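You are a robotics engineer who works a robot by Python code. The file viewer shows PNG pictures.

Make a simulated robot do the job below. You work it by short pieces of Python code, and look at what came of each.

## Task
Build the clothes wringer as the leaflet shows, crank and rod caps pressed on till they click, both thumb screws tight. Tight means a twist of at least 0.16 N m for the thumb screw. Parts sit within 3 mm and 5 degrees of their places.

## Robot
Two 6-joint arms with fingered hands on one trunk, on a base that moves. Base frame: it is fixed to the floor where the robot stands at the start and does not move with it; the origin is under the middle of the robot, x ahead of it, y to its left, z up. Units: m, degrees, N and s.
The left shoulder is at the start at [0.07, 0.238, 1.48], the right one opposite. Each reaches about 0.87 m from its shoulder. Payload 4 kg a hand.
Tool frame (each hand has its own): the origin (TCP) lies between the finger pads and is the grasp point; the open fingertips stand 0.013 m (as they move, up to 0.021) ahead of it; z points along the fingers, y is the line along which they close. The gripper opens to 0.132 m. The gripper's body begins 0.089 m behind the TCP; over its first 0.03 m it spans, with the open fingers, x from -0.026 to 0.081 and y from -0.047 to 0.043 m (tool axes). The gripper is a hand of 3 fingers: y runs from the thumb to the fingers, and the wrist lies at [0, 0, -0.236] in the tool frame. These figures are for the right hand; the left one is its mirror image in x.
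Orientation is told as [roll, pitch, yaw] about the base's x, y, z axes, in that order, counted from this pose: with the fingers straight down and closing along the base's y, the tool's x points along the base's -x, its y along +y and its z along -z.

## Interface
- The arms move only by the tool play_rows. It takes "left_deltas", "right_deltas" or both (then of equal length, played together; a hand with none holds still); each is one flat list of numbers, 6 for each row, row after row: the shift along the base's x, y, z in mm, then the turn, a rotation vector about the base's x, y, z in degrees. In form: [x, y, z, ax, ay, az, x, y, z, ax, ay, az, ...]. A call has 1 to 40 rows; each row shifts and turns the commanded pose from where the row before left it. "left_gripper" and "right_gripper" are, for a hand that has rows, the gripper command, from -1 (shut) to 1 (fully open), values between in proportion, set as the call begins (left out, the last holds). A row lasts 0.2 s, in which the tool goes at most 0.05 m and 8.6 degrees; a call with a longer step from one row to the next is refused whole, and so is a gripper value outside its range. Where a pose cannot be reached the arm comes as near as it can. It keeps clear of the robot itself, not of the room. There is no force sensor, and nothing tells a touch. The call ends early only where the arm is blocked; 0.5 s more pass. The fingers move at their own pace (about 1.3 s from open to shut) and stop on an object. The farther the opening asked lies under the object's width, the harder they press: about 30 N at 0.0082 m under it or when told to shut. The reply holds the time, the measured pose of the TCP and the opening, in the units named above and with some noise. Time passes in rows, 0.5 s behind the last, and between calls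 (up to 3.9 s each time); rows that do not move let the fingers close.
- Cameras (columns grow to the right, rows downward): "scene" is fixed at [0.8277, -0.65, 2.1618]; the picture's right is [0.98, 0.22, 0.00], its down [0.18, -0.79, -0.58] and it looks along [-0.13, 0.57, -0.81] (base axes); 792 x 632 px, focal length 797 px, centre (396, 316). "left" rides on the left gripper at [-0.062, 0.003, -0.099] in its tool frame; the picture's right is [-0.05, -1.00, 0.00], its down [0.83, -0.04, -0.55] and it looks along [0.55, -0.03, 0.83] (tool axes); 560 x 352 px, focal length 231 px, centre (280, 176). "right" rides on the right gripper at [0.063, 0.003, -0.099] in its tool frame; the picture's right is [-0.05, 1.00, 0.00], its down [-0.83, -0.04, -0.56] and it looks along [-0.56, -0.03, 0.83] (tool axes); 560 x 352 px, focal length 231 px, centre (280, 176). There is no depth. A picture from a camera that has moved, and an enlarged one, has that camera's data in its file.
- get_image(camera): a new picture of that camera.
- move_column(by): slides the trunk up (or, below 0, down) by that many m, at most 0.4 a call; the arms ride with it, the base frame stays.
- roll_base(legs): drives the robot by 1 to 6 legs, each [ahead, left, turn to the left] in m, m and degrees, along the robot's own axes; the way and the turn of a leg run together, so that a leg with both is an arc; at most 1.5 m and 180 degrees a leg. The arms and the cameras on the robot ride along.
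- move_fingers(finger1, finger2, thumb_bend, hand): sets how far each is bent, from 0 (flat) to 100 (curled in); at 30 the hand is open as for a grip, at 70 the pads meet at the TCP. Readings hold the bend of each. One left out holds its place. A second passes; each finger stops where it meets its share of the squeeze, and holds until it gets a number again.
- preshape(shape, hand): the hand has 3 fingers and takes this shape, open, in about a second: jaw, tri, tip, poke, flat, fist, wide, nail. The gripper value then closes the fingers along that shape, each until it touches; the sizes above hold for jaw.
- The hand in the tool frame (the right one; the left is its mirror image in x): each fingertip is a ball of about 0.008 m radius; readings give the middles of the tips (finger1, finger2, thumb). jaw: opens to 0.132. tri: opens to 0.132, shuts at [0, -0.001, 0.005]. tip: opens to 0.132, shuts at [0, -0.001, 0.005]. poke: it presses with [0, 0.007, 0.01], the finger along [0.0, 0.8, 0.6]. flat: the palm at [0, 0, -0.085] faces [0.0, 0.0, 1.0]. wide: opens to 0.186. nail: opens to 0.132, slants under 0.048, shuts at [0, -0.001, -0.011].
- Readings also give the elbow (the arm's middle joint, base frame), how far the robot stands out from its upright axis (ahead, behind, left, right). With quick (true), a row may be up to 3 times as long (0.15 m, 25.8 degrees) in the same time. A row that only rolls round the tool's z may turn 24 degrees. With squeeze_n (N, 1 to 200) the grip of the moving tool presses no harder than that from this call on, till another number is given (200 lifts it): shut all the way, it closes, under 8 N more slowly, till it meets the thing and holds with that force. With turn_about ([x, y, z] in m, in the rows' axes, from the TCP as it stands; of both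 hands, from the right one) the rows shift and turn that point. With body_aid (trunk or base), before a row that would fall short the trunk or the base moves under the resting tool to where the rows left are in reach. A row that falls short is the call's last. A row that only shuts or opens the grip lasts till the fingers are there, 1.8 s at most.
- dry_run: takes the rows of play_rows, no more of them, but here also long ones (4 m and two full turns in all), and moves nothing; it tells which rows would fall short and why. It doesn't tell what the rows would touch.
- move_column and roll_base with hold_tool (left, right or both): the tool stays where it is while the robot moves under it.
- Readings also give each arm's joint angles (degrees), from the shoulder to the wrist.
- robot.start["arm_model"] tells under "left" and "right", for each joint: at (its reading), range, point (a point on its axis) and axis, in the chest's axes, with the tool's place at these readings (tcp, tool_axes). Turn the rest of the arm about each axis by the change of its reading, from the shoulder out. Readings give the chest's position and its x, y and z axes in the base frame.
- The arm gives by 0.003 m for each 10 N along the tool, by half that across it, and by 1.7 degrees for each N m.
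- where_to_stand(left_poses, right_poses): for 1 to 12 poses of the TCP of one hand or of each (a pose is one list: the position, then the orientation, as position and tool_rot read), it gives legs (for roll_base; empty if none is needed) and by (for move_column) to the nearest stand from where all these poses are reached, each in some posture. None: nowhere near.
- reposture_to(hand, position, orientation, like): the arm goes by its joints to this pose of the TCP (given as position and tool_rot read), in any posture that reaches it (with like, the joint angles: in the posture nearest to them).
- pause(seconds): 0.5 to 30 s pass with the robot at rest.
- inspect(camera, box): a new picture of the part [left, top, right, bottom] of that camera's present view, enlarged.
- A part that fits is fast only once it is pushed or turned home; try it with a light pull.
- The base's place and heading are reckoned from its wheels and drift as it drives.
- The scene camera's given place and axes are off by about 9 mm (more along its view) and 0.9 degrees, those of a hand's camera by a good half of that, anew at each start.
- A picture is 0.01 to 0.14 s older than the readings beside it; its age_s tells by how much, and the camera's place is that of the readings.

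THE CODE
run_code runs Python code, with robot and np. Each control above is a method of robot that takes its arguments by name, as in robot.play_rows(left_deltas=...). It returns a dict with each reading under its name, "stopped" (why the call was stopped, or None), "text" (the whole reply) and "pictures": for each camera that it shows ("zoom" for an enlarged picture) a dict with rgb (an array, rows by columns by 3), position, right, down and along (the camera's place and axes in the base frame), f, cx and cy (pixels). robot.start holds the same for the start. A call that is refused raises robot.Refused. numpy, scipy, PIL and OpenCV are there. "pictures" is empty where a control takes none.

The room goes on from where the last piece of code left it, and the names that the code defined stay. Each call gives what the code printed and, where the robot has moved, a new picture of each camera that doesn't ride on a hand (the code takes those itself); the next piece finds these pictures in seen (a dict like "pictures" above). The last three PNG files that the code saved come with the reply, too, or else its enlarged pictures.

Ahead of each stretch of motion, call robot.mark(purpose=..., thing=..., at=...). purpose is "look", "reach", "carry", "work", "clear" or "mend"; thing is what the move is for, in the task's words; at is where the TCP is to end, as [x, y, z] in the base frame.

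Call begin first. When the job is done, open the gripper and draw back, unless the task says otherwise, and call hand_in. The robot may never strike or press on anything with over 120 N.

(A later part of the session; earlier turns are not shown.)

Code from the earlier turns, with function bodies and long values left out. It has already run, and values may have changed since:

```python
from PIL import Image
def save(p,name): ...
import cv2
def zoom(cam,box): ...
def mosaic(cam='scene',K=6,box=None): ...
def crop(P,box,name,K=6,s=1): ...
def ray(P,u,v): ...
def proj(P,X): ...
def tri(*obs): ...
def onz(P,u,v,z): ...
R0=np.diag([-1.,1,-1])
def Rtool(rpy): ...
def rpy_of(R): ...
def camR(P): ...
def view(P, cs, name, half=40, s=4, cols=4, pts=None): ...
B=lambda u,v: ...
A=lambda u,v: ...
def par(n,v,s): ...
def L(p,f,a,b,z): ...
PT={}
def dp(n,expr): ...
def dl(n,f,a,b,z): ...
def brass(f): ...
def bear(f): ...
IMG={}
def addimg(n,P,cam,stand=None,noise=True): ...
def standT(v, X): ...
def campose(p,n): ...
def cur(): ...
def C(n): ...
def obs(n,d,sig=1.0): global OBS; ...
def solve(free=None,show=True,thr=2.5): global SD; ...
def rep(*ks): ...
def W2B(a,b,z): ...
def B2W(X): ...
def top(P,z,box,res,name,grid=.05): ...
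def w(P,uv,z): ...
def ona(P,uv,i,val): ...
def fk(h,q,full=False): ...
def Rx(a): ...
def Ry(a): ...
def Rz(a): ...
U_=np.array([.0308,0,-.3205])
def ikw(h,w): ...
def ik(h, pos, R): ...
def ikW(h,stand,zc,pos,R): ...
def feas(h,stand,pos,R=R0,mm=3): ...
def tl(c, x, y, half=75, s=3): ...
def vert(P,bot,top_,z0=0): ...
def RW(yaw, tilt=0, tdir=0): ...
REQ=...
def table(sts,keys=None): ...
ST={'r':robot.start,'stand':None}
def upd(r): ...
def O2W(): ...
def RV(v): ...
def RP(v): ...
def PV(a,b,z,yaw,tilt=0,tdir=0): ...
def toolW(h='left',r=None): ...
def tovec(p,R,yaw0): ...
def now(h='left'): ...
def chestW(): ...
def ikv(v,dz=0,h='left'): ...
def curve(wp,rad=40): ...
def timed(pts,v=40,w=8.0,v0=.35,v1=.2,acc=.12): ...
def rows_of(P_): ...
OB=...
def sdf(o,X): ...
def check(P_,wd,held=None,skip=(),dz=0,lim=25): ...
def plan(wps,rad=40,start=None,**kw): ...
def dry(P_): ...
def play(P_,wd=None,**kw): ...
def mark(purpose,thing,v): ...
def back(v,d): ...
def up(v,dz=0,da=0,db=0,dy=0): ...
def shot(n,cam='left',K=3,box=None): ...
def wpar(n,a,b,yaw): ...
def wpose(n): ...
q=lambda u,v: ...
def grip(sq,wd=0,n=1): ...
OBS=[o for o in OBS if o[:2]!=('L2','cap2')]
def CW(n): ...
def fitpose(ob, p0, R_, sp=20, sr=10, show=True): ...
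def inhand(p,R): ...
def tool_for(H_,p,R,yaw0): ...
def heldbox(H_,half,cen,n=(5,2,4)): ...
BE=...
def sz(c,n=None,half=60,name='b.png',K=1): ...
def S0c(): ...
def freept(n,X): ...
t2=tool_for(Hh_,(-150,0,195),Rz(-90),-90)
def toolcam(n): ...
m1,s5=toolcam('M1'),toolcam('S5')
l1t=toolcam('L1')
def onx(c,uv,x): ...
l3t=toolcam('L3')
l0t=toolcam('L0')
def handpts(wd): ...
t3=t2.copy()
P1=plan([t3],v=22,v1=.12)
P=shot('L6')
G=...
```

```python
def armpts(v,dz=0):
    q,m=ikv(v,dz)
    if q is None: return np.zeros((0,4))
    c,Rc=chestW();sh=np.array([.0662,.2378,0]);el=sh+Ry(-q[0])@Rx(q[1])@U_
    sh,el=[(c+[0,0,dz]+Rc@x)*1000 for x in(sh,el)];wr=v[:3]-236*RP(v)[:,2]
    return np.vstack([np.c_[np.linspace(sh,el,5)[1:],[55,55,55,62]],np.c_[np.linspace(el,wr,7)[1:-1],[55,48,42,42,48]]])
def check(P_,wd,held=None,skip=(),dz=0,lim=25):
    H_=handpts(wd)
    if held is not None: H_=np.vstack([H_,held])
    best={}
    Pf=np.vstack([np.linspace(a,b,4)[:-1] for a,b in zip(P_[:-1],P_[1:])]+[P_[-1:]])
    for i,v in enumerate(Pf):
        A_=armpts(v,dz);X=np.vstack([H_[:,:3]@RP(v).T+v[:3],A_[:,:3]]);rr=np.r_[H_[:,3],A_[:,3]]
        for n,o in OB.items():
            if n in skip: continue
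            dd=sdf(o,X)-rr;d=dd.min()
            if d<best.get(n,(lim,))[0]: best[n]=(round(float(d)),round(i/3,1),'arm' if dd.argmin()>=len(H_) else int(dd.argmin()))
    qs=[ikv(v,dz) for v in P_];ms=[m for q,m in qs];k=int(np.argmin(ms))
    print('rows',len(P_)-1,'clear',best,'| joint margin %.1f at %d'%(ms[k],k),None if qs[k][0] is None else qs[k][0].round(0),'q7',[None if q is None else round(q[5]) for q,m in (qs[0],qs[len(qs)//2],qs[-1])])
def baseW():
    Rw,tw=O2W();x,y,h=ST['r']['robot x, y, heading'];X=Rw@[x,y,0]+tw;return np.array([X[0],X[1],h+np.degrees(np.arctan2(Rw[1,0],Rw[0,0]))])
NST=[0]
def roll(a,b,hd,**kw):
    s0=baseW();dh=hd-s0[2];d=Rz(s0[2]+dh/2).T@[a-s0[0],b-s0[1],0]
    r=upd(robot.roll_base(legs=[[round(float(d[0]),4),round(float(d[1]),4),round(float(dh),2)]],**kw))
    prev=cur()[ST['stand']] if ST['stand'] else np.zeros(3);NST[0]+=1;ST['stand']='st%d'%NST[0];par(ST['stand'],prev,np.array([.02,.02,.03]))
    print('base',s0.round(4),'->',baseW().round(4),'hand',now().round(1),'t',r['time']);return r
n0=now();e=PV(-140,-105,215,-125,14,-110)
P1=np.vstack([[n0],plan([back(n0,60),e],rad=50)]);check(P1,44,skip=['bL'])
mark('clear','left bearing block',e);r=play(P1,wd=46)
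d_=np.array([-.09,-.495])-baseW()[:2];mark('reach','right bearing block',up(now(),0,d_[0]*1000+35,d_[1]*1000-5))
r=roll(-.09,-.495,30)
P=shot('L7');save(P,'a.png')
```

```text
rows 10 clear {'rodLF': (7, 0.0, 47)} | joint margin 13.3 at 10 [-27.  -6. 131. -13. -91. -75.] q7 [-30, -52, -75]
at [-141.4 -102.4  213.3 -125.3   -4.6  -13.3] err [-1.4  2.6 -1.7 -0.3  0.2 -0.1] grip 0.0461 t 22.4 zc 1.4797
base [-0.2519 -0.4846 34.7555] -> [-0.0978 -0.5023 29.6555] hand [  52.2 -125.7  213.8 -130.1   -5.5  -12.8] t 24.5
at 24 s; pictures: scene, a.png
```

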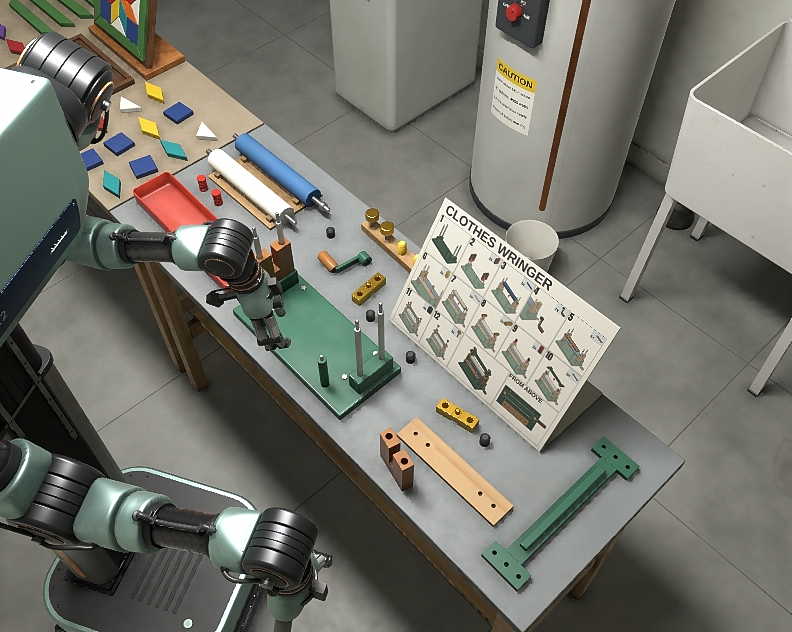

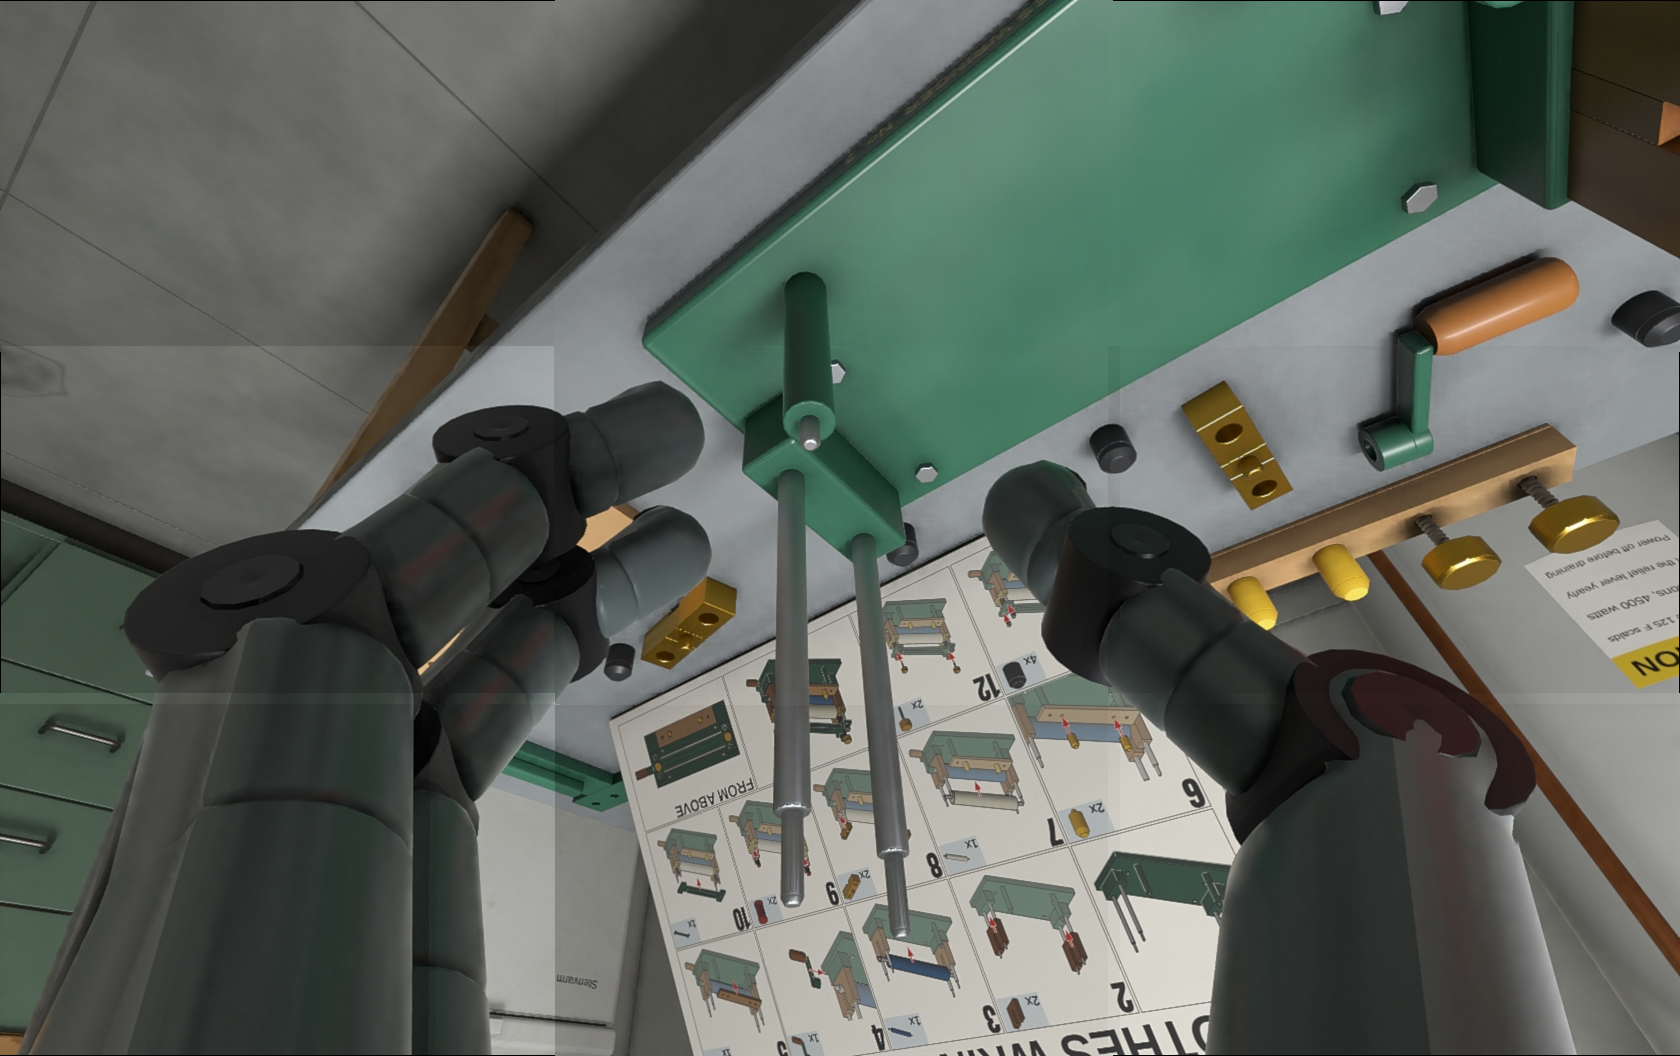

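```python
wpar('br2',325,68,12);brass('br2')
obs('M0',dict(br2_h1=A(409,103),br2_h2=A(535,178),br2_b=A(397,65),br2_d=A(582,174),br2_a=A(361,109),br2_c=A(550,212)))
par('sch',.063,1);par('pgh',.051,1)
for n,(a,b,h) in dict(sc1=(-151,272,'sch'),sc2=(-99,270,'sch'),peg1=(-47,268,'pgh'),peg2=(5,266,'pgh')).items():
    par(n,[a/1000,b/1000],.01);dp(n,"L(p,'W',p['%s'][0],p['%s'][1],p['%s'])"%(n,n,h))
obs('M0',dict(sc1=tl(B(913,170),225,122),sc2=tl(B(1002,250),677,118),peg1=tl(B(1093,350),1129,124)))
l7=dict(pinR=(810,441.5),boltBR=(926,473.5),boltBL=(1420,199),rodRF=(793,903),rodRB=(902,934),br1_h1=(1228,433),br1_h2=(1264,488),crank_h=(1368,451),br2_h1=(709,618),br2_h2=(665,657),cap2=(1118,464),sc2=(1466,578),sc1=(1583,538),peg1=(1356,593))
obs('L7',l7,1.5);solve();rep('cam_left','zt','W','st1','sch','pgh');print(baseW())
def look(n,keys,name='a.png',half=32,s=4,cols=6):
    P=C(n);p=cur();uv=[proj(P,PT[k](p)) for k in keys];view(P,uv,name,half,s,cols);print(keys);return dict(zip(keys,uv))
pr=look('L7',list(l7),cols=7)
```

```text
rms 0.66 n 160
   M0 br2_c [0.2 7.3]
cam_left [-0.  -0.9  5.7  0.5 -8.6 -0.6] +- [0.4 1.3 0.9 1.  1.8 1.5]
zt [782.5] +- [1.6]
W [ 486.   262.1 -604.3] +- [0.4 0.3 2.2]
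st1 [ 3.2 -1.9  2.1] +- [1.1 0.7 2.2]
sch [66.7] +- [1.]
pgh [52.8] +- [1.3]
[-0.0934 -0.5023 29.7465]
['pinR', 'boltBR', 'boltBL', 'rodRF', 'rodRB', 'br1_h1', 'br1_h2', 'crank_h', 'br2_h1', 'br2_h2', 'cap2', 'sc2', 'sc1', 'peg1']
at 24 s; pictures: a.png
```

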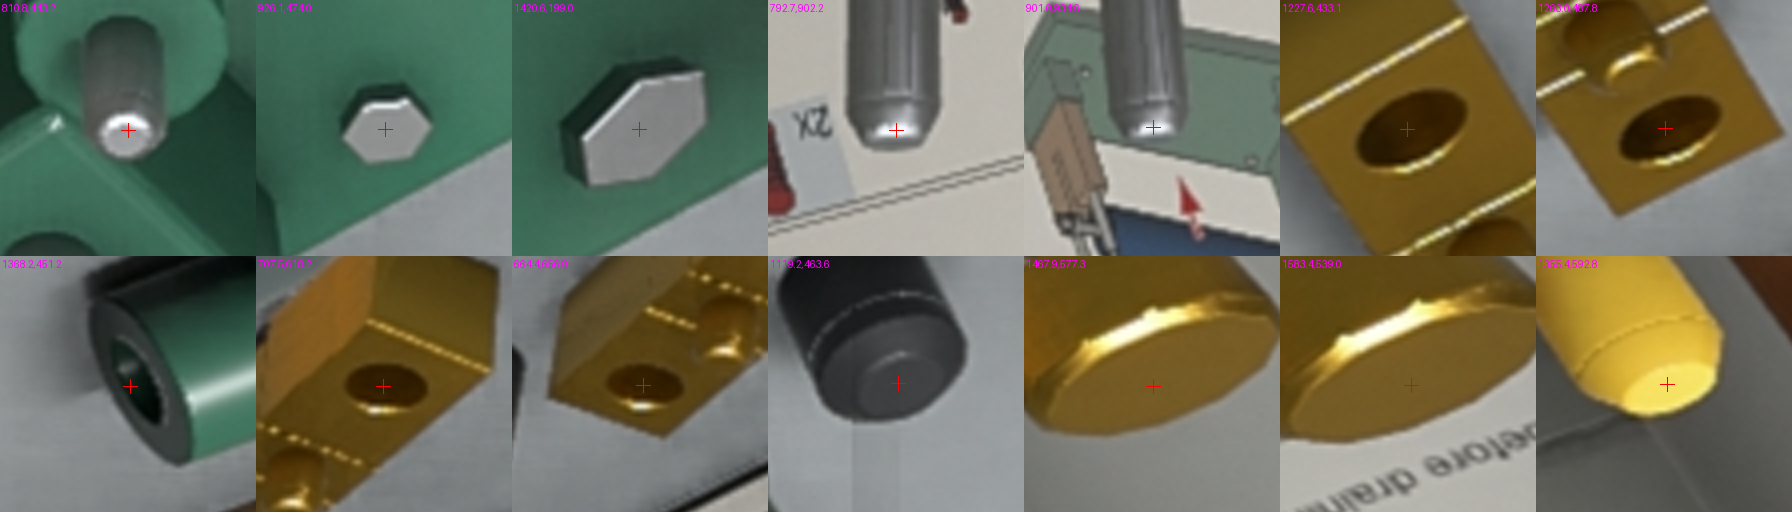

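```python
def fix(n,pr,cor_,sig=1.2,s=4): obs(n,{k:pr[k]+np.array(v)/s for k,v in cor_.items()},sig)
OBS=[o for o in OBS if o[:2]!=('M0','br2_c')]
fix('L7',pr,dict(pinR=(-3,6),boltBR=(1,2),boltBL=(4,0),rodRF=(-1,9),rodRB=(-4,6),br1_h1=(4,2),br1_h2=(4,4),crank_h=(5,-3),br2_h1=(3,2),br2_h2=(1,1),cap2=(1,3),sc2=(1,-2),sc1=(0,-2),peg1=(2,4)))
solve();b=wpose('bR');print(b,baseW())
def beargrasp(b,side,d=23,z=70,tilt=25,yaw=None):
    t=b[2]+(0 if side>0 else 180);g=PV(b[0]+d*np.cos(np.radians(t)),b[1]+d*np.sin(np.radians(t)),z,yaw,tilt,t);g[:3]-=RP(g)[:,2]*4.5;g[2]=z;return g
g=beargrasp(b,-1,yaw=b[2]-180);pre=up(g,50,-12,0)
P1=plan([PV(215,-125,205,-175,20,-175),pre],rad=90);check(P1,50)
mark('reach','right bearing block',pre);r=play(P1,wd=50)
P=shot('L8');save(P,'a.png')
pr=look('L8',['bR_h1','bR_h2','bR_a','bR_b','bR_c','bR_d','bd_h1','bd_h2','bd_c','bd_d','br2_h1','br2_h2','cap4','tb_1'],'b.png',cols=7)
```

```text
rms 0.49 n 159
[324.8606 -94.4111 -13.8122] [-0.0943 -0.5022 29.6883]
rows 12 clear {'bR': (23, 12.0, 24)} | joint margin 13.8 at 0 [-27.  -6. 130. -13. -91. -75.] q7 [-75, -108, -138]
at [ 286.5  -86.9  119.9 -193.8  -24.1    6.2] err [-2.2  1.6 -0.1  0.   0.2  0.2] grip 0.0499 t 27.4 zc 1.4795
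['bR_h1', 'bR_h2', 'bR_a', 'bR_b', 'bR_c', 'bR_d', 'bd_h1', 'bd_h2', 'bd_c', 'bd_d', 'br2_h1', 'br2_h2', 'cap4', 'tb_1']
at 27 s; pictures: scene, a.png, b.png
```

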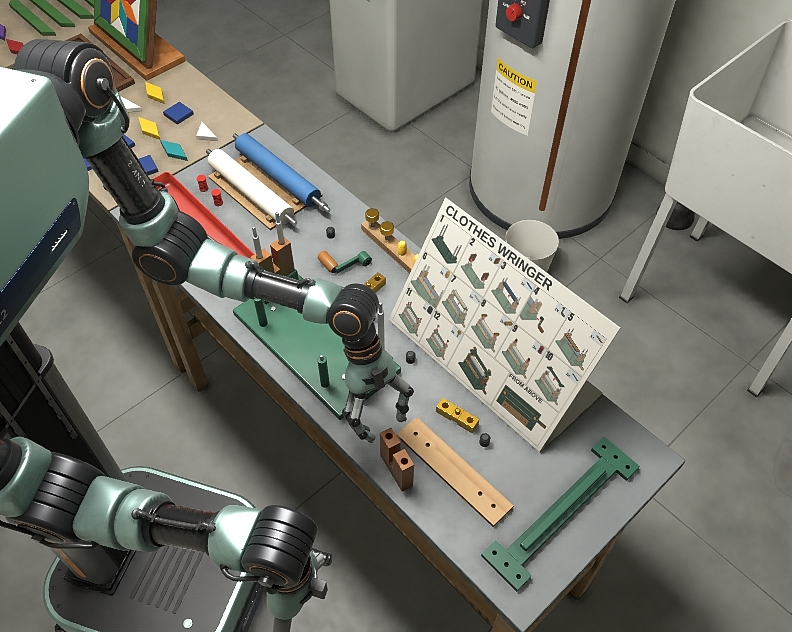

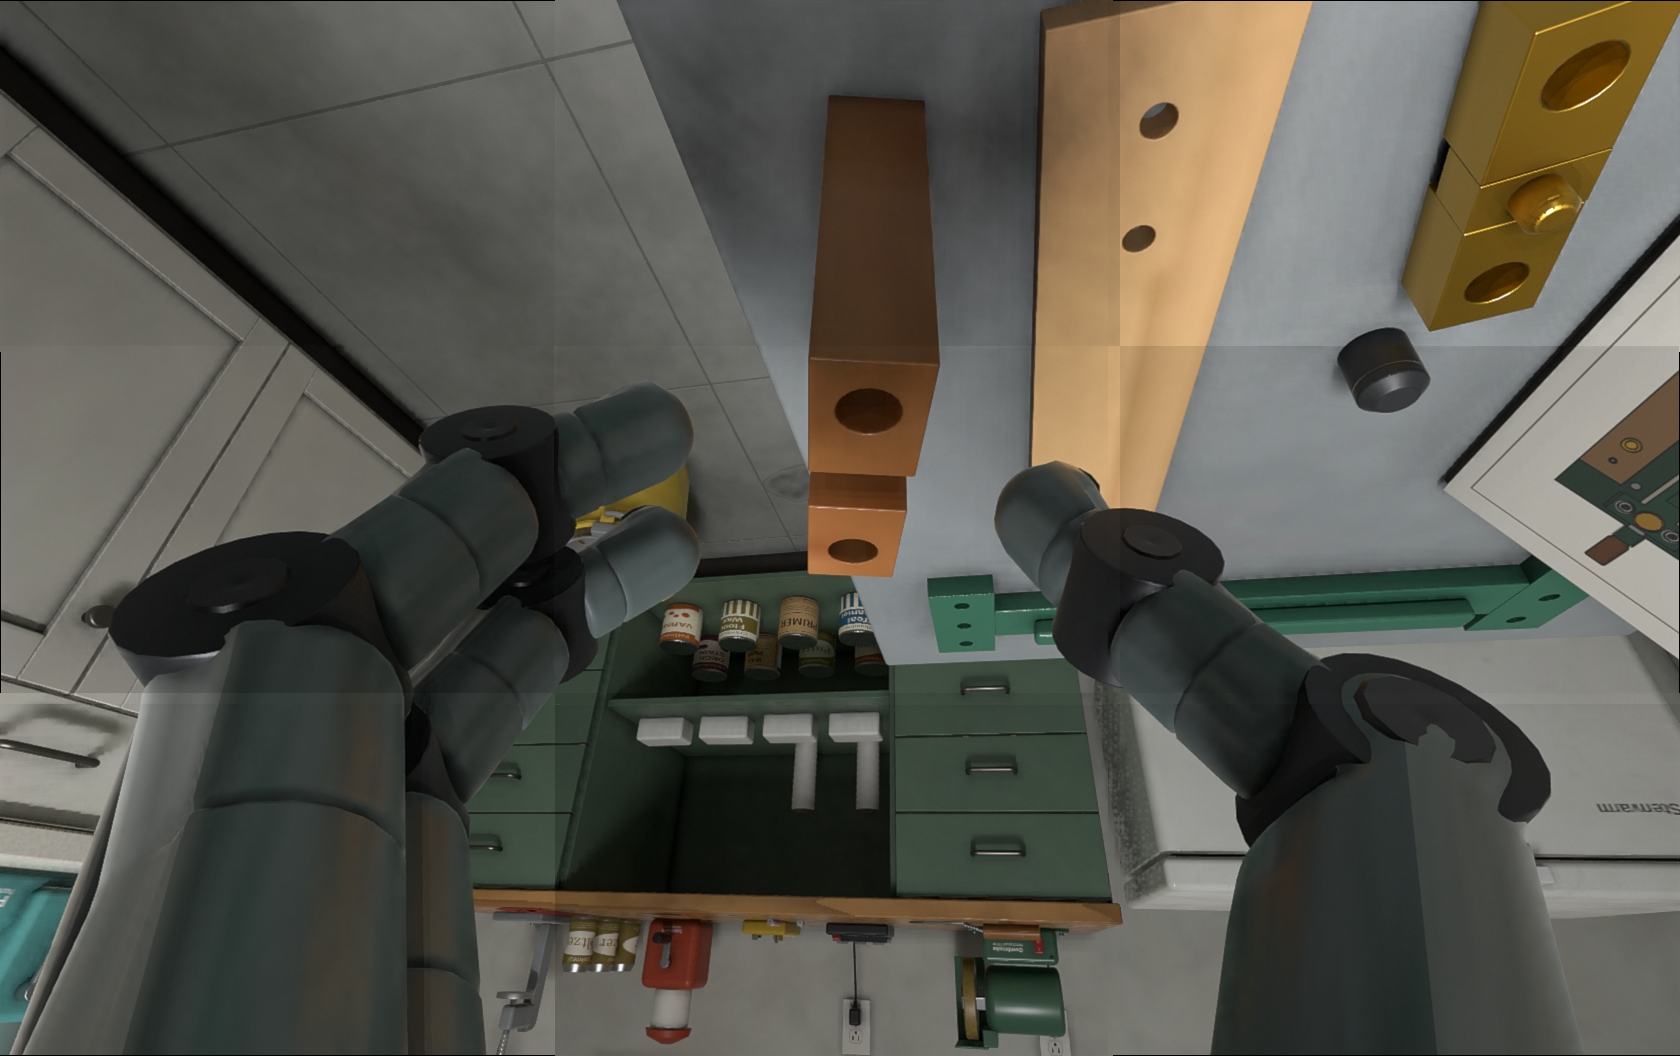

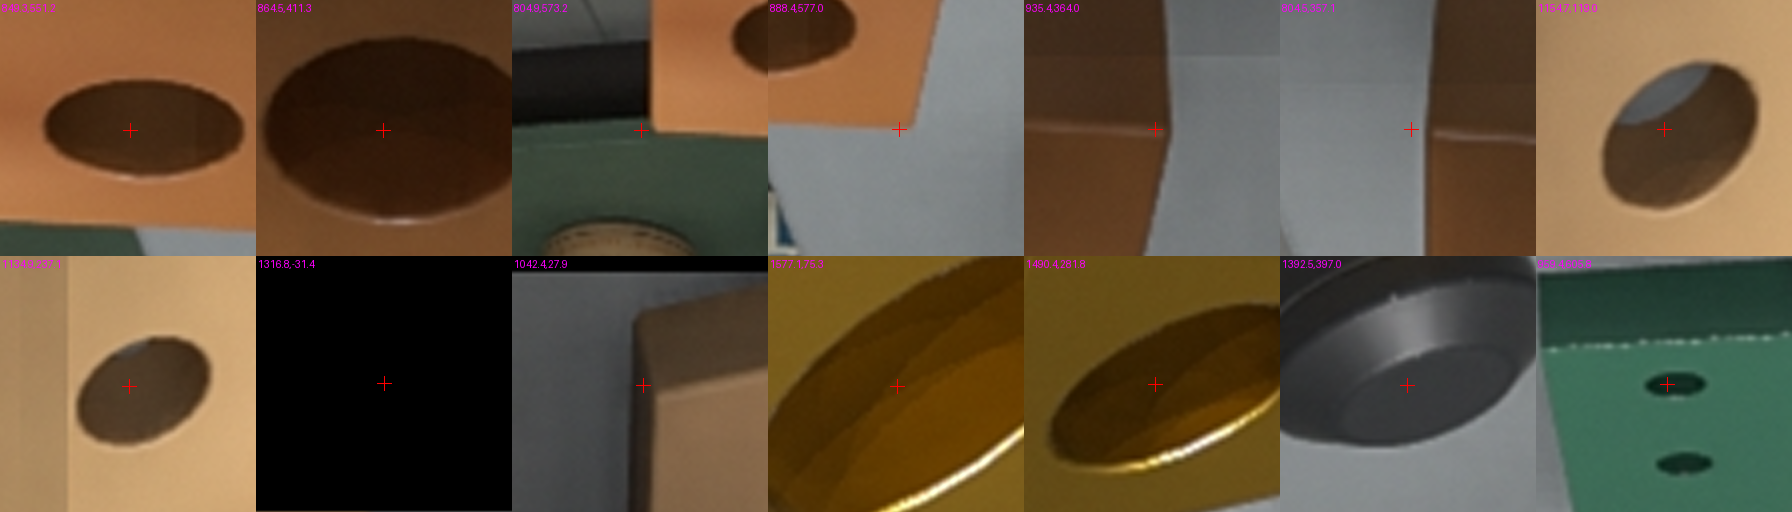

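```python
fix('L8',pr,dict(bR_h1=(14,-1),bR_h2=(15,0),bR_a=(12,0),bR_b=(13,0),bR_c=(16,6),bR_d=(15,4),bd_h1=(16,6),bd_h2=(15,5),bd_d=(12,8),br2_h2=(19,3),cap4=(21,8),tb_1=(8,0)))
obs('L8',dict(tb_2=(964,626),tb_3=(966,644)),1.2)
solve();rep('cam_left','zt','st1','n_L8','bt','tbt');b=wpose('bR');print(b,now())
g=beargrasp(b,-1,yaw=b[2]-180);P1=plan([g],v=20);check(P1,50)
mark('reach','right bearing block',g);r=play(P1);r=grip(20)
P=shot('L9');save(P,'a.png')
```

```text
rms 0.48 n 173
cam_left [-0.1 -1.4  6.  -0.1 -8.3 -1.6] +- [0.4 1.2 0.8 0.9 1.5 1.2]
zt [782.2] +- [1.5]
st1 [ 3.  -1.6  0.1] +- [1.  0.7 1.3]
n_L8 [-0.  -0.1  0.   0.  -0.6 -0.6] +- [0.3 0.2 0.3 0.9 0.9 0.9]
bt [9.3] +- [0.3]
tbt [11.6] +- [0.5]
[324.8822 -94.4385 -13.7713] [ 286.3143  -87.4571  120.242  -193.8871  -24.1049    6.2489]
rows 6 clear {'bR': (10, 2.7, 24), 'rodRF': (20, 6.0, 44)} | joint margin 22.7 at 6 [  14.   -0.   61.   20.  -58. -141.] q7 [-138, -140, -141]
at [ 301.8  -92.1   70.2 -193.8  -24.3    5.9] err [ 1.1 -3.6  0.2 -0.  -0.  -0.1] grip 0.0499 t 29.0 zc 1.4795
grip 0.0206 [64.0, 64.0, 64.0] [[-0.0117, 0.0192, 0.005], [0.0125, 0.018, 0.0053], [0.0003, -0.0182, 0.0041]] t 30.7 [ 301.7  -92.    69.8 -193.8  -24.2    5.8]
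at 31 s; pictures: scene, a.png
```

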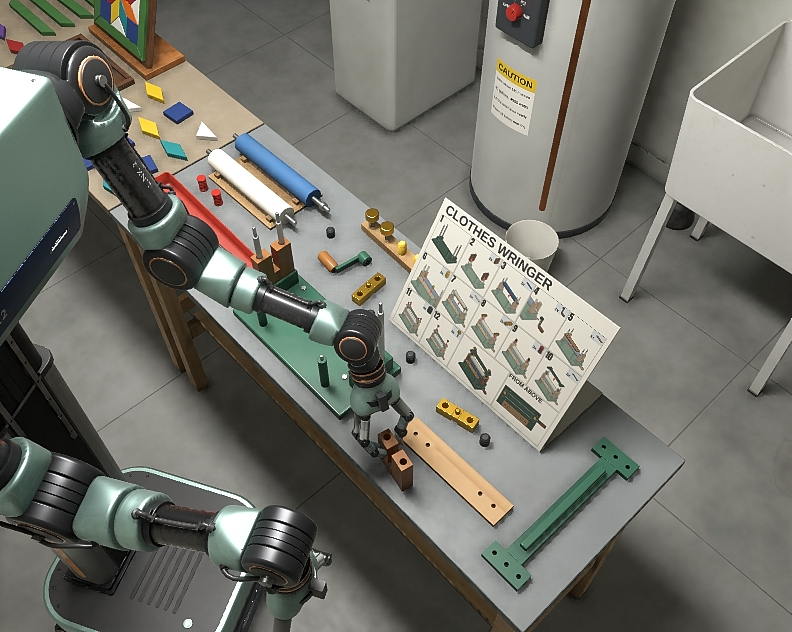

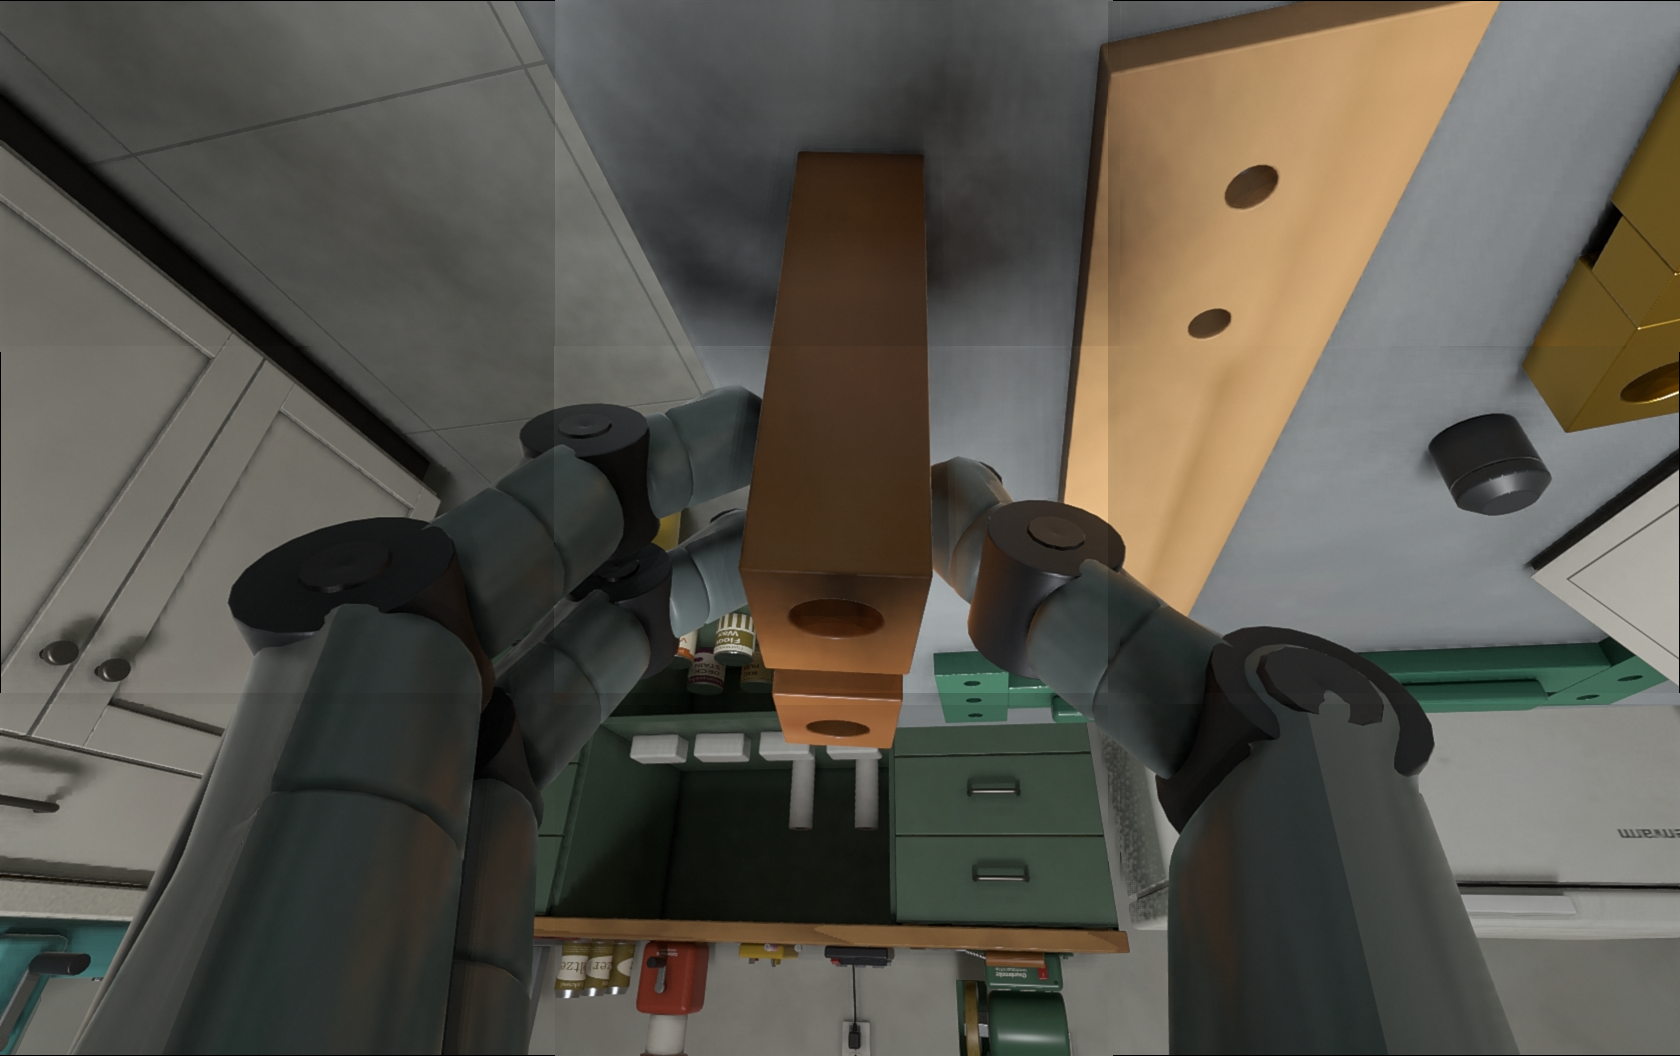

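```python
LOG=[]
_play=play
def play(P_,wd=None,**kw):
    r0=dict(ST['r']);r=_play(P_,wd,**kw);LOG.append(dict(r0=r0,r1=dict(ST['r']),P=P_.copy(),rows=rows_of(P_),q=[ikv(v)[0] for v in P_],err=now()-P_[-1],end=now()));return r
obs('L9',dict(bd_h1=(1251,187),bd_h2=(1209,323.5),tb_1=(971.5,683),tb_2=(973.5,700),tb_3=(975.5,715.5),bd_d=(1110,74)),1.3);solve()
c3=CW('L9');u=dict(h1=(836,618),h2=(838,729),a=(932,576),b=(741,570),c=(784,742),d=(892,748),a0=(923,154),b0=(798,151))
p,R=fitpose([(c3,np.array(BE[k]),v,1) for k,v in u.items()],np.array([325,-94,0.]),Rz(166))
Hh_=inhand(p,R);held=heldbox(Hh_,(42,12,44.7),(0,0,44.7))
tgt=tool_for(Hh_,(150,0,246),Rz(-90),-90);n0=now()
P1=plan([up(n0,60),PV(245,-65,325,-125,24,-125),tgt],rad=[60,80])
check(P1,22,held,skip=['bR','table']);print([round(ikv(v)[1]) for v in P1]);dry(P1)
```

```text
rms 0.48 n 179
pose [323.61 -96.35   0.46] rot(xyz) [ -1.28  -0.05 168.61] sd [0.18 0.15 0.12 0.1  0.09 0.11] res [ 0.5  0.7 -0.1 -0.6  0.8  0.8 -1.2 -1.4  1.8  0.5 -1.5 -0.4 -0.3  0.3 -0.1 -0. ]
rows 17 clear {'rodRF': (10, 16.0, 61), 'rodRB': (10, 15.7, 49)} | joint margin 8.6 at 11 [  6. -14. 115. -24. -99. -73.] q7 [-141, -85, -44]
[22, 22, 22, 21, 20, 18, 17, 15, 13, 11, 9, 9, 9, 10, 11, 10, 9, 9]
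left hand would fall short: row 9, 10, 11 (row 9: the arm would meet the robot's body; short by 0.008 m and 3.0 degrees; another posture of the arm reaches the last pose; with body_aid the robot looks for a place from which the rows are in reach)
left fingertips at the last pose, as now bent (base frame): [[0.603, 0.144, 1.089], [0.615, 0.163, 1.099], [0.58, 0.175, 1.094]]
at 31 s; pictures: scene
```

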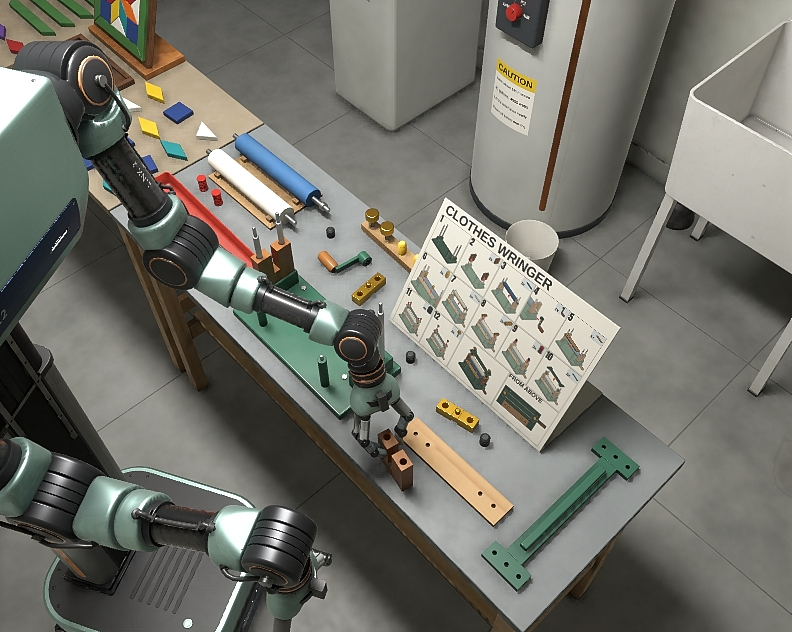

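```python
P1=plan([up(n0,60),PV(255,-20,322,-135,23,-140),tgt],rad=[60,80])
check(P1,22,held,skip=['bR','table']);print([ikv(v)[0][:2].round(0).tolist() for v in P1])
def ok(P_):
    t=robot.dry_run(left_deltas=rows_of(P_[:41]))['text'];g_=t.startswith('every row is in reach')
    if not g_: print(t[:500])
    return g_
if ok(P1):
    mark('carry','right bearing block',tgt);r=play(P1)
    P=shot('L10');save(P,'a.png');z=sz((150,0,260),'S10')
```

```text
rows 17 clear {'rodRF': (10, 15.7, 61), 'rodRB': (9, 15.3, 53)} | joint margin 9.0 at 16 [   2.   -6.  122.  -27. -106.  -46.] q7 [-141, -81, -44]
[[14.0, -1.0], [12.0, -1.0], [11.0, -1.0], [9.0, -1.0], [9.0, -1.0], [9.0, -1.0], [9.0, -1.0], [9.0, -1.0], [10.0, -1.0], [10.0, -2.0], [10.0, -2.0], [9.0, -3.0], [8.0, -3.0], [6.0, -4.0], [5.0, -5.0], [3.0, -6.0], [2.0, -6.0], [2.0, -7.0]]
at [148.2 -20.6 314.8 -92.1  -2.1 -25.3] err [ 0.1  1.5 -0.6 -0.1  0.1 -0.4] grip 0.0207 t 34.5 zc 1.4795
at 35 s; pictures: scene, a.png, b.png
```

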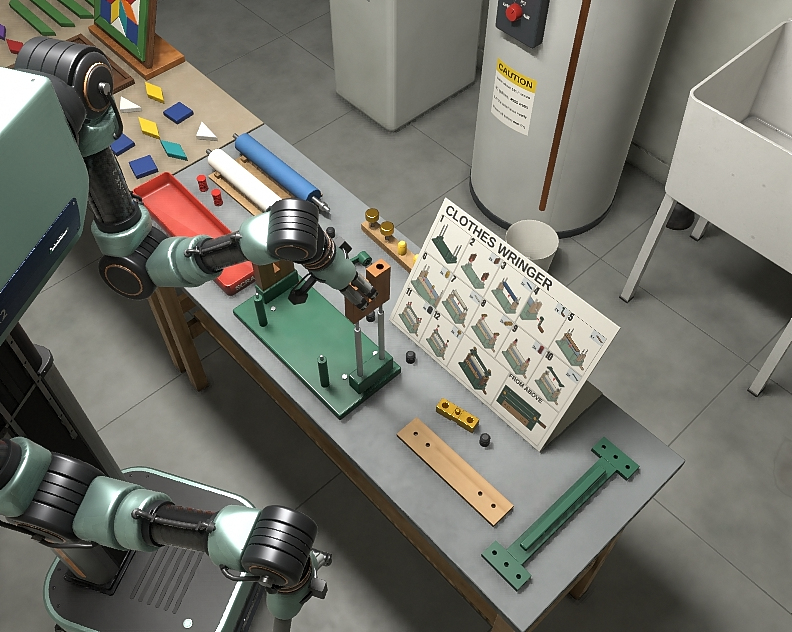

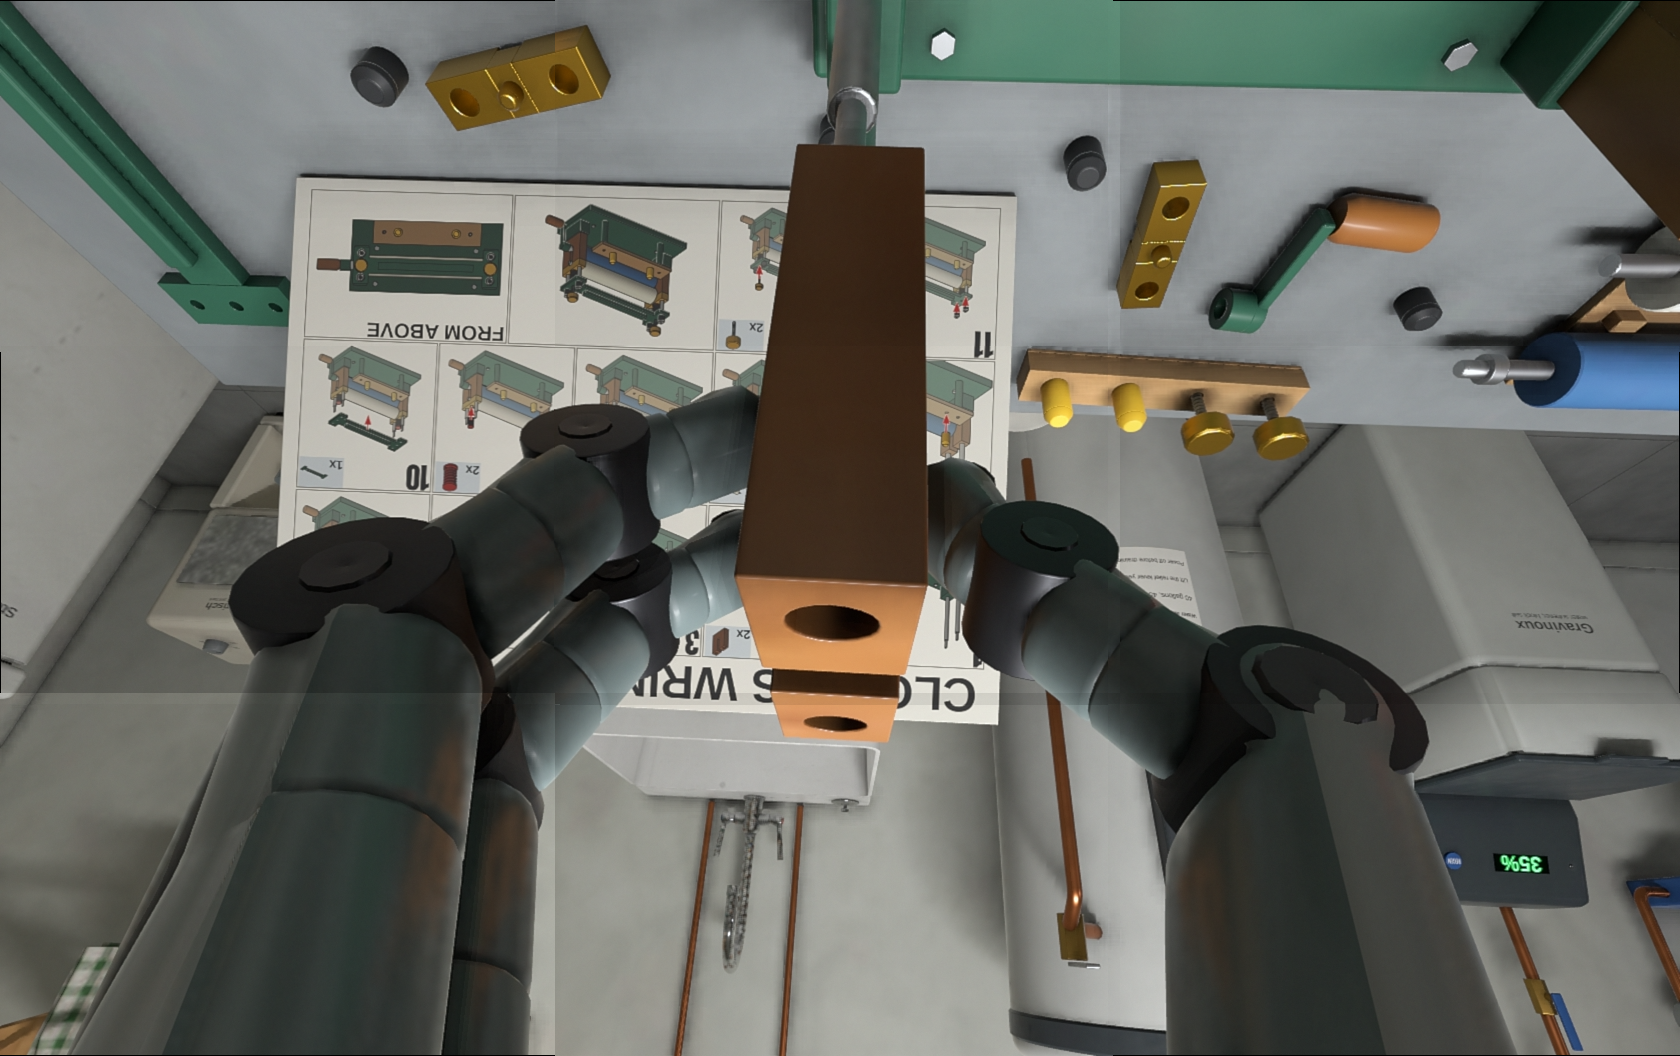

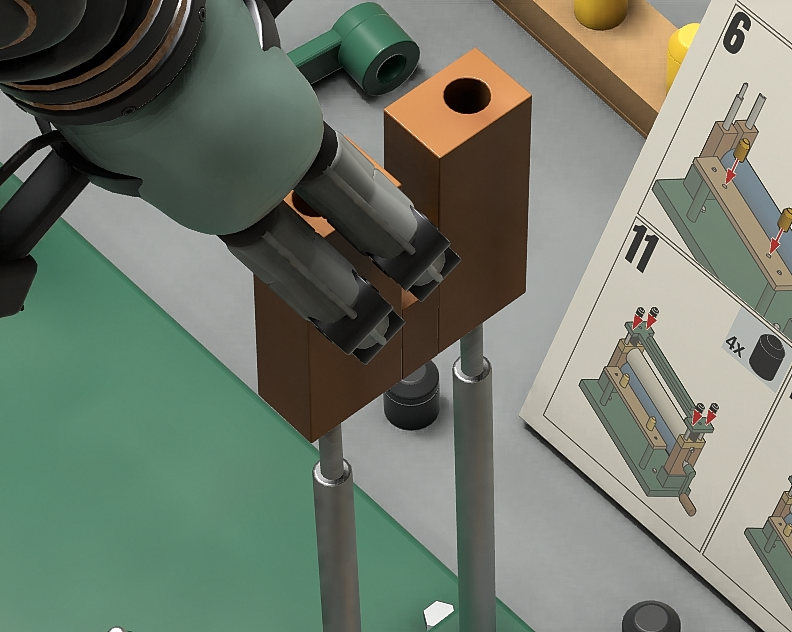

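```python
obs('L10',dict(boltBR=(943,45.5),boltBL=(1460,56.5),br2_h1=(564,78),br2_h2=(464,102),br1_h1=(1175,208),br1_h2=(1147,291),tb_4=(275,307),tb_5=(236,306),tb_6=(198,305),peg2=(1059,419),peg1=(1132,424),wE=(1608,265),bE=(1460,369)),1.3)
obs('L10',dict(sc2=(1209,440),sc1=(1283,445)),2)
solve();rep('cam_left','zt','st1','n_L10','bE','peg2','sch','pgh')
c4,s4=CW('L10'),CW('S10')
u=dict(h1=(832,622),h2=(835.5,723.5),a=(928,586),b=(735,577),c=(783,737),d=(890,742),a0=(924,148),b0=(797,144))
us=dict(h2=(467,95.5),c=(532,96),d=(476,47),c0=(526,291),b0=(313,443),a0=(258,394))
o1=[(c4,np.array(BE[k]),v,1) for k,v in u.items()];o2=[(s4,np.array(BE[k]),v,1.5) for k,v in us.items()]
p,R=fitpose(o1+o2,np.array([150,0,245.]),Rz(-90));Hh_=inhand(p,R)
t1=tool_for(Hh_,(150,0,241),Rz(-90),-90);t2=tool_for(Hh_,(150,0,195),Rz(-90),-90);t3=up(t2,-135)
P1=np.vstack([plan([t1],v=5),plan([t2],start=t1,v=8,v1=1)[1:]]);check(P1,22);P2=plan([t3],start=t2,v=22,v1=.12);check(P2,22);print(ok(np.vstack([P1,P2[1:]])),now(),t1)
```

```text
rms 0.5 n 194
cam_left [  0.4  -0.2   5.3   0.4 -10.   -0.2] +- [0.3 1.1 0.7 0.9 1.3 1. ]
zt [783.3] +- [1.4]
st1 [ 2.3 -2.5  0.4] +- [0.8 0.6 1.1]
n_L10 [ 0.1 -0.1 -0.3  0.5  0.2  0.7] +- [0.3 0.3 0.3 0.8 0.7 0.8]
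bE [-243.1  220.5   35. ] +- [2.6 2.  3.1]
peg2 [  7. 263.] +- [1.1 1.8]
sch [65.5] +- [0.8]
pgh [52.7] +- [1.]
pose [147.65   0.3  246.87] rot(xyz) [ -0.48  -1.25 -89.99] sd [0.14 0.14 0.11 0.08 0.09 0.1 ] res [ 0.4  1.4 -0.   0.5  0.1 -0.5 -0.3 -0.9  1.  -0.6 -1.9  0.1  0.  -1.8 -0.  -1.6  1.1 -1.3  1.  -2.3  0.6 -1.5  0.9 -1.2  0.4 -0.9  1.3 -0.9]
rows 11 clear {'rodRF': (11, 11.0, 12)} | joint margin 9.4 at 0 [   2.   -7.  122.  -28. -106.  -44.] q7 [-44, -44, -40]
rows 10 clear {'rodRF': (1, 10.0, 47)} | joint margin 15.9 at 0 [ -3.  -7. 116. -28. -95. -40.] q7 [-40, -33, -28]
True [147.9755 -21.209  313.5599 -92.0388  -2.0233 -25.3458] [149.7668 -22.9545 307.2032 -91.9544  -2.4784 -26.5971]
at 35 s; pictures: scene
```

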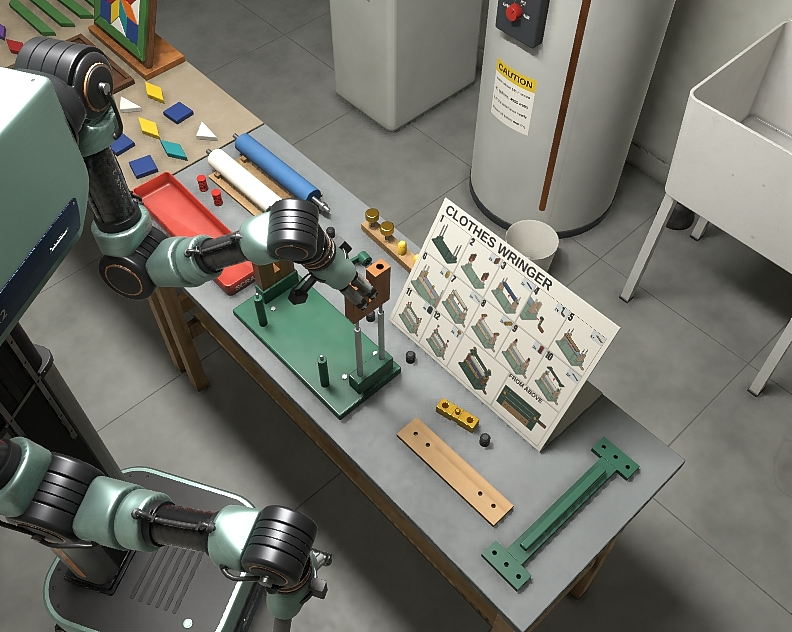

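```python
mark('carry','right bearing block',t2);r=play(P1)
z=sz((150,0,230),'S11');P=robot.get_image(camera='left')['pictures']['left'];save(P,'a.png')
print(IMG['S11']['P']['cx'],IMG['S10']['P']['cx'])
```

```text
at [148.2 -23.3 262.6 -92.   -2.3 -26.4] err [-1.6 -0.3  1.4 -0.1  0.2  0.2] grip 0.0203 t 37.0 zc 1.4795
560.9 563.4
at 37 s; pictures: scene, b.png, a.png
```

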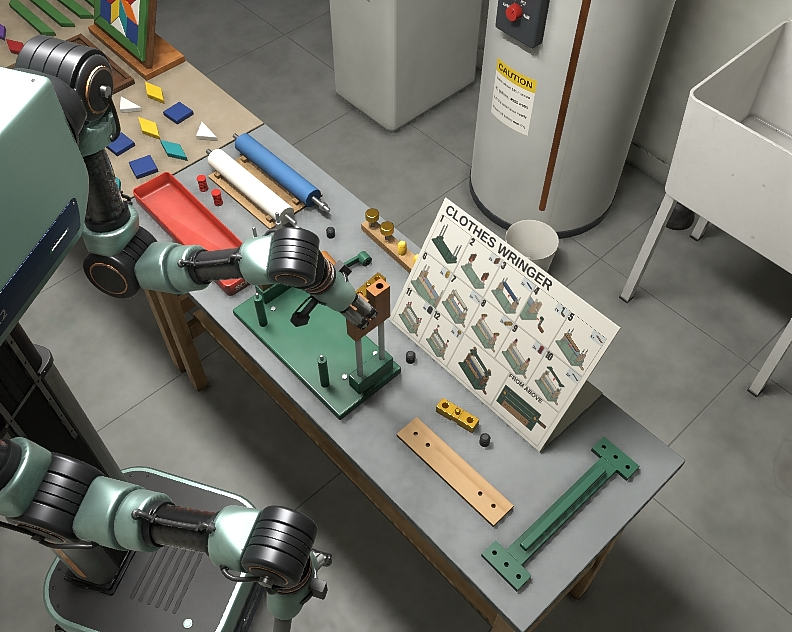

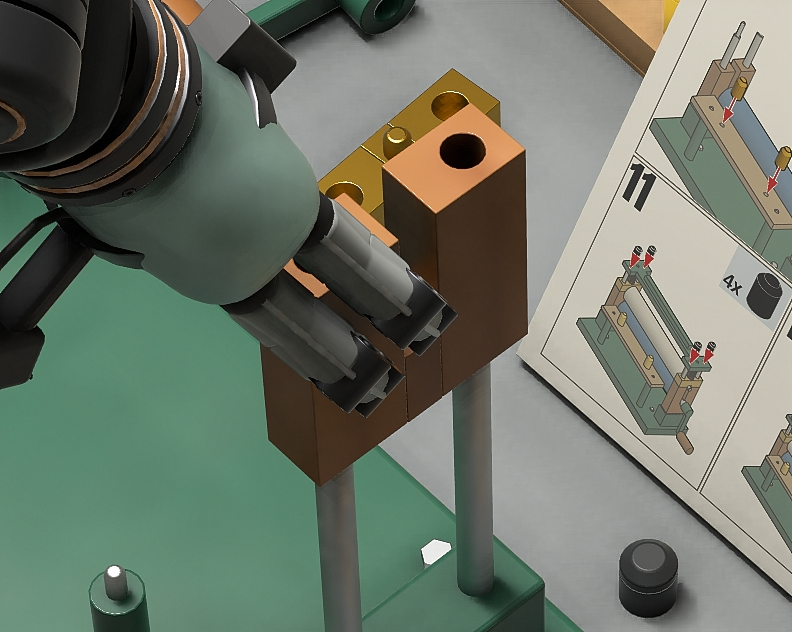

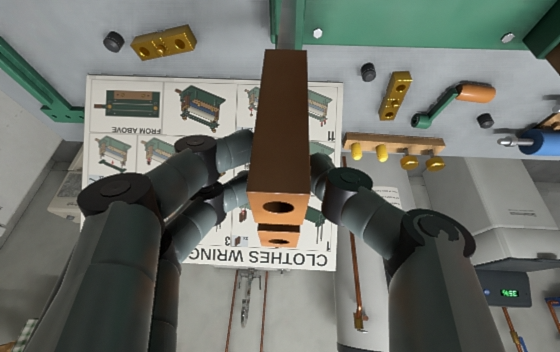

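```python
t3=up(t2,-134.5);P2=plan([t3],v=22,v1=.12)
mark('carry','right bearing block',t3);r=play(P2)
z=sz((150,0,140),'S12')
def drawcyl(P,segs,name=None,box=None,s=1,col=(255,0,255)):
    # segs: list of (p0,p1,r) in W mm, P camera in W mm
    im=P['rgb'] if box is None else P['rgb'][box[1]:box[3],box[0]:box[2]]
    im=cv2.resize(np.asarray(im),None,fx=s,fy=s,interpolation=cv2.INTER_CUBIC);o=np.zeros(2) if box is None else np.array(box[:2])
    for p0,p1,r in segs:
        p0,p1=np.array(p0,float),np.array(p1,float);ax=(p1-p0)/np.linalg.norm(p1-p0);e1=np.cross(ax,[.3,.5,.8]);e1/=np.linalg.norm(e1);e2=np.cross(ax,e1)
        for c in(p0,p1):
            for t in np.linspace(0,2*np.pi,37)[:-1]:
                uv=(proj(P,c+r*(np.cos(t)*e1+np.sin(t)*e2))-o+.5)*s-.5
                if np.abs(uv).max()<1e4: cv2.circle(im,(int(round(uv[0]*16)),int(round(uv[1]*16))),16,col,-1,cv2.LINE_AA,4)
    if name: Image.fromarray(im).save(name)
    return im
m1=CW('M1');l4=CW('L4');l5=CW('L5');l10=CW('L10')
print('blue L end',tri((m1,1140+268,780+33),(l4,1507,401),(l5,1568,445)),'R end',tri((m1,1140+832,780+483.5),(l4,984,378),(l5,1000,414),(l10,1460,369)))
print('white L end',tri((m1,1140+107,780+127),(l4,1625,305)),cur()['wE'])
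def roller(pR,pL,blue):
    pR,pL=np.array(pR,float),np.array(pL,float);ax=(pR-pL)/np.linalg.norm(pR-pL);Ln=np.linalg.norm(pR-pL)
    c=pR-ax*(190 if blue else 166)
    sg=[(c-135*ax,c+135*ax,23.5),(c-166*ax,c+(168.6 if blue else 166)*ax,6)]
    if blue: sg+=[(c+168.6*ax,c+175*ax,10),(c+175*ax,c+190*ax,6)]
    return c,ax,sg
cb,axb,sb=roller((-245,222,32),(-600,214,32),True);cw,axw,sw=roller((-266.2,141.2,32),(-598,133.5,32),False)
drawcyl(m1,sb+sw,'a.png',[1200,780,2050,1380],2)
```

```text
at [149.7 -22.7 126.8 -92.   -2.9 -26.6] err [-0.   0.3  0.1 -0.  -0.4 -0. ] grip 0.0202 t 39.4 zc 1.48
blue L end (array([-603.5922,  215.4402,   31.1388]), [1750.2, 894.6, 1970.7]) R end (array([-247.8473,  223.9148,   30.0659]), [793.0, 406.3, 838.5, 1008.7])
white L end (array([-590.6879,  128.5988,   40.5247]), [1039.1, 1039.1]) [-0.2661  0.1413  0.0318]
at 39 s; pictures: scene, b.png, a.png
```

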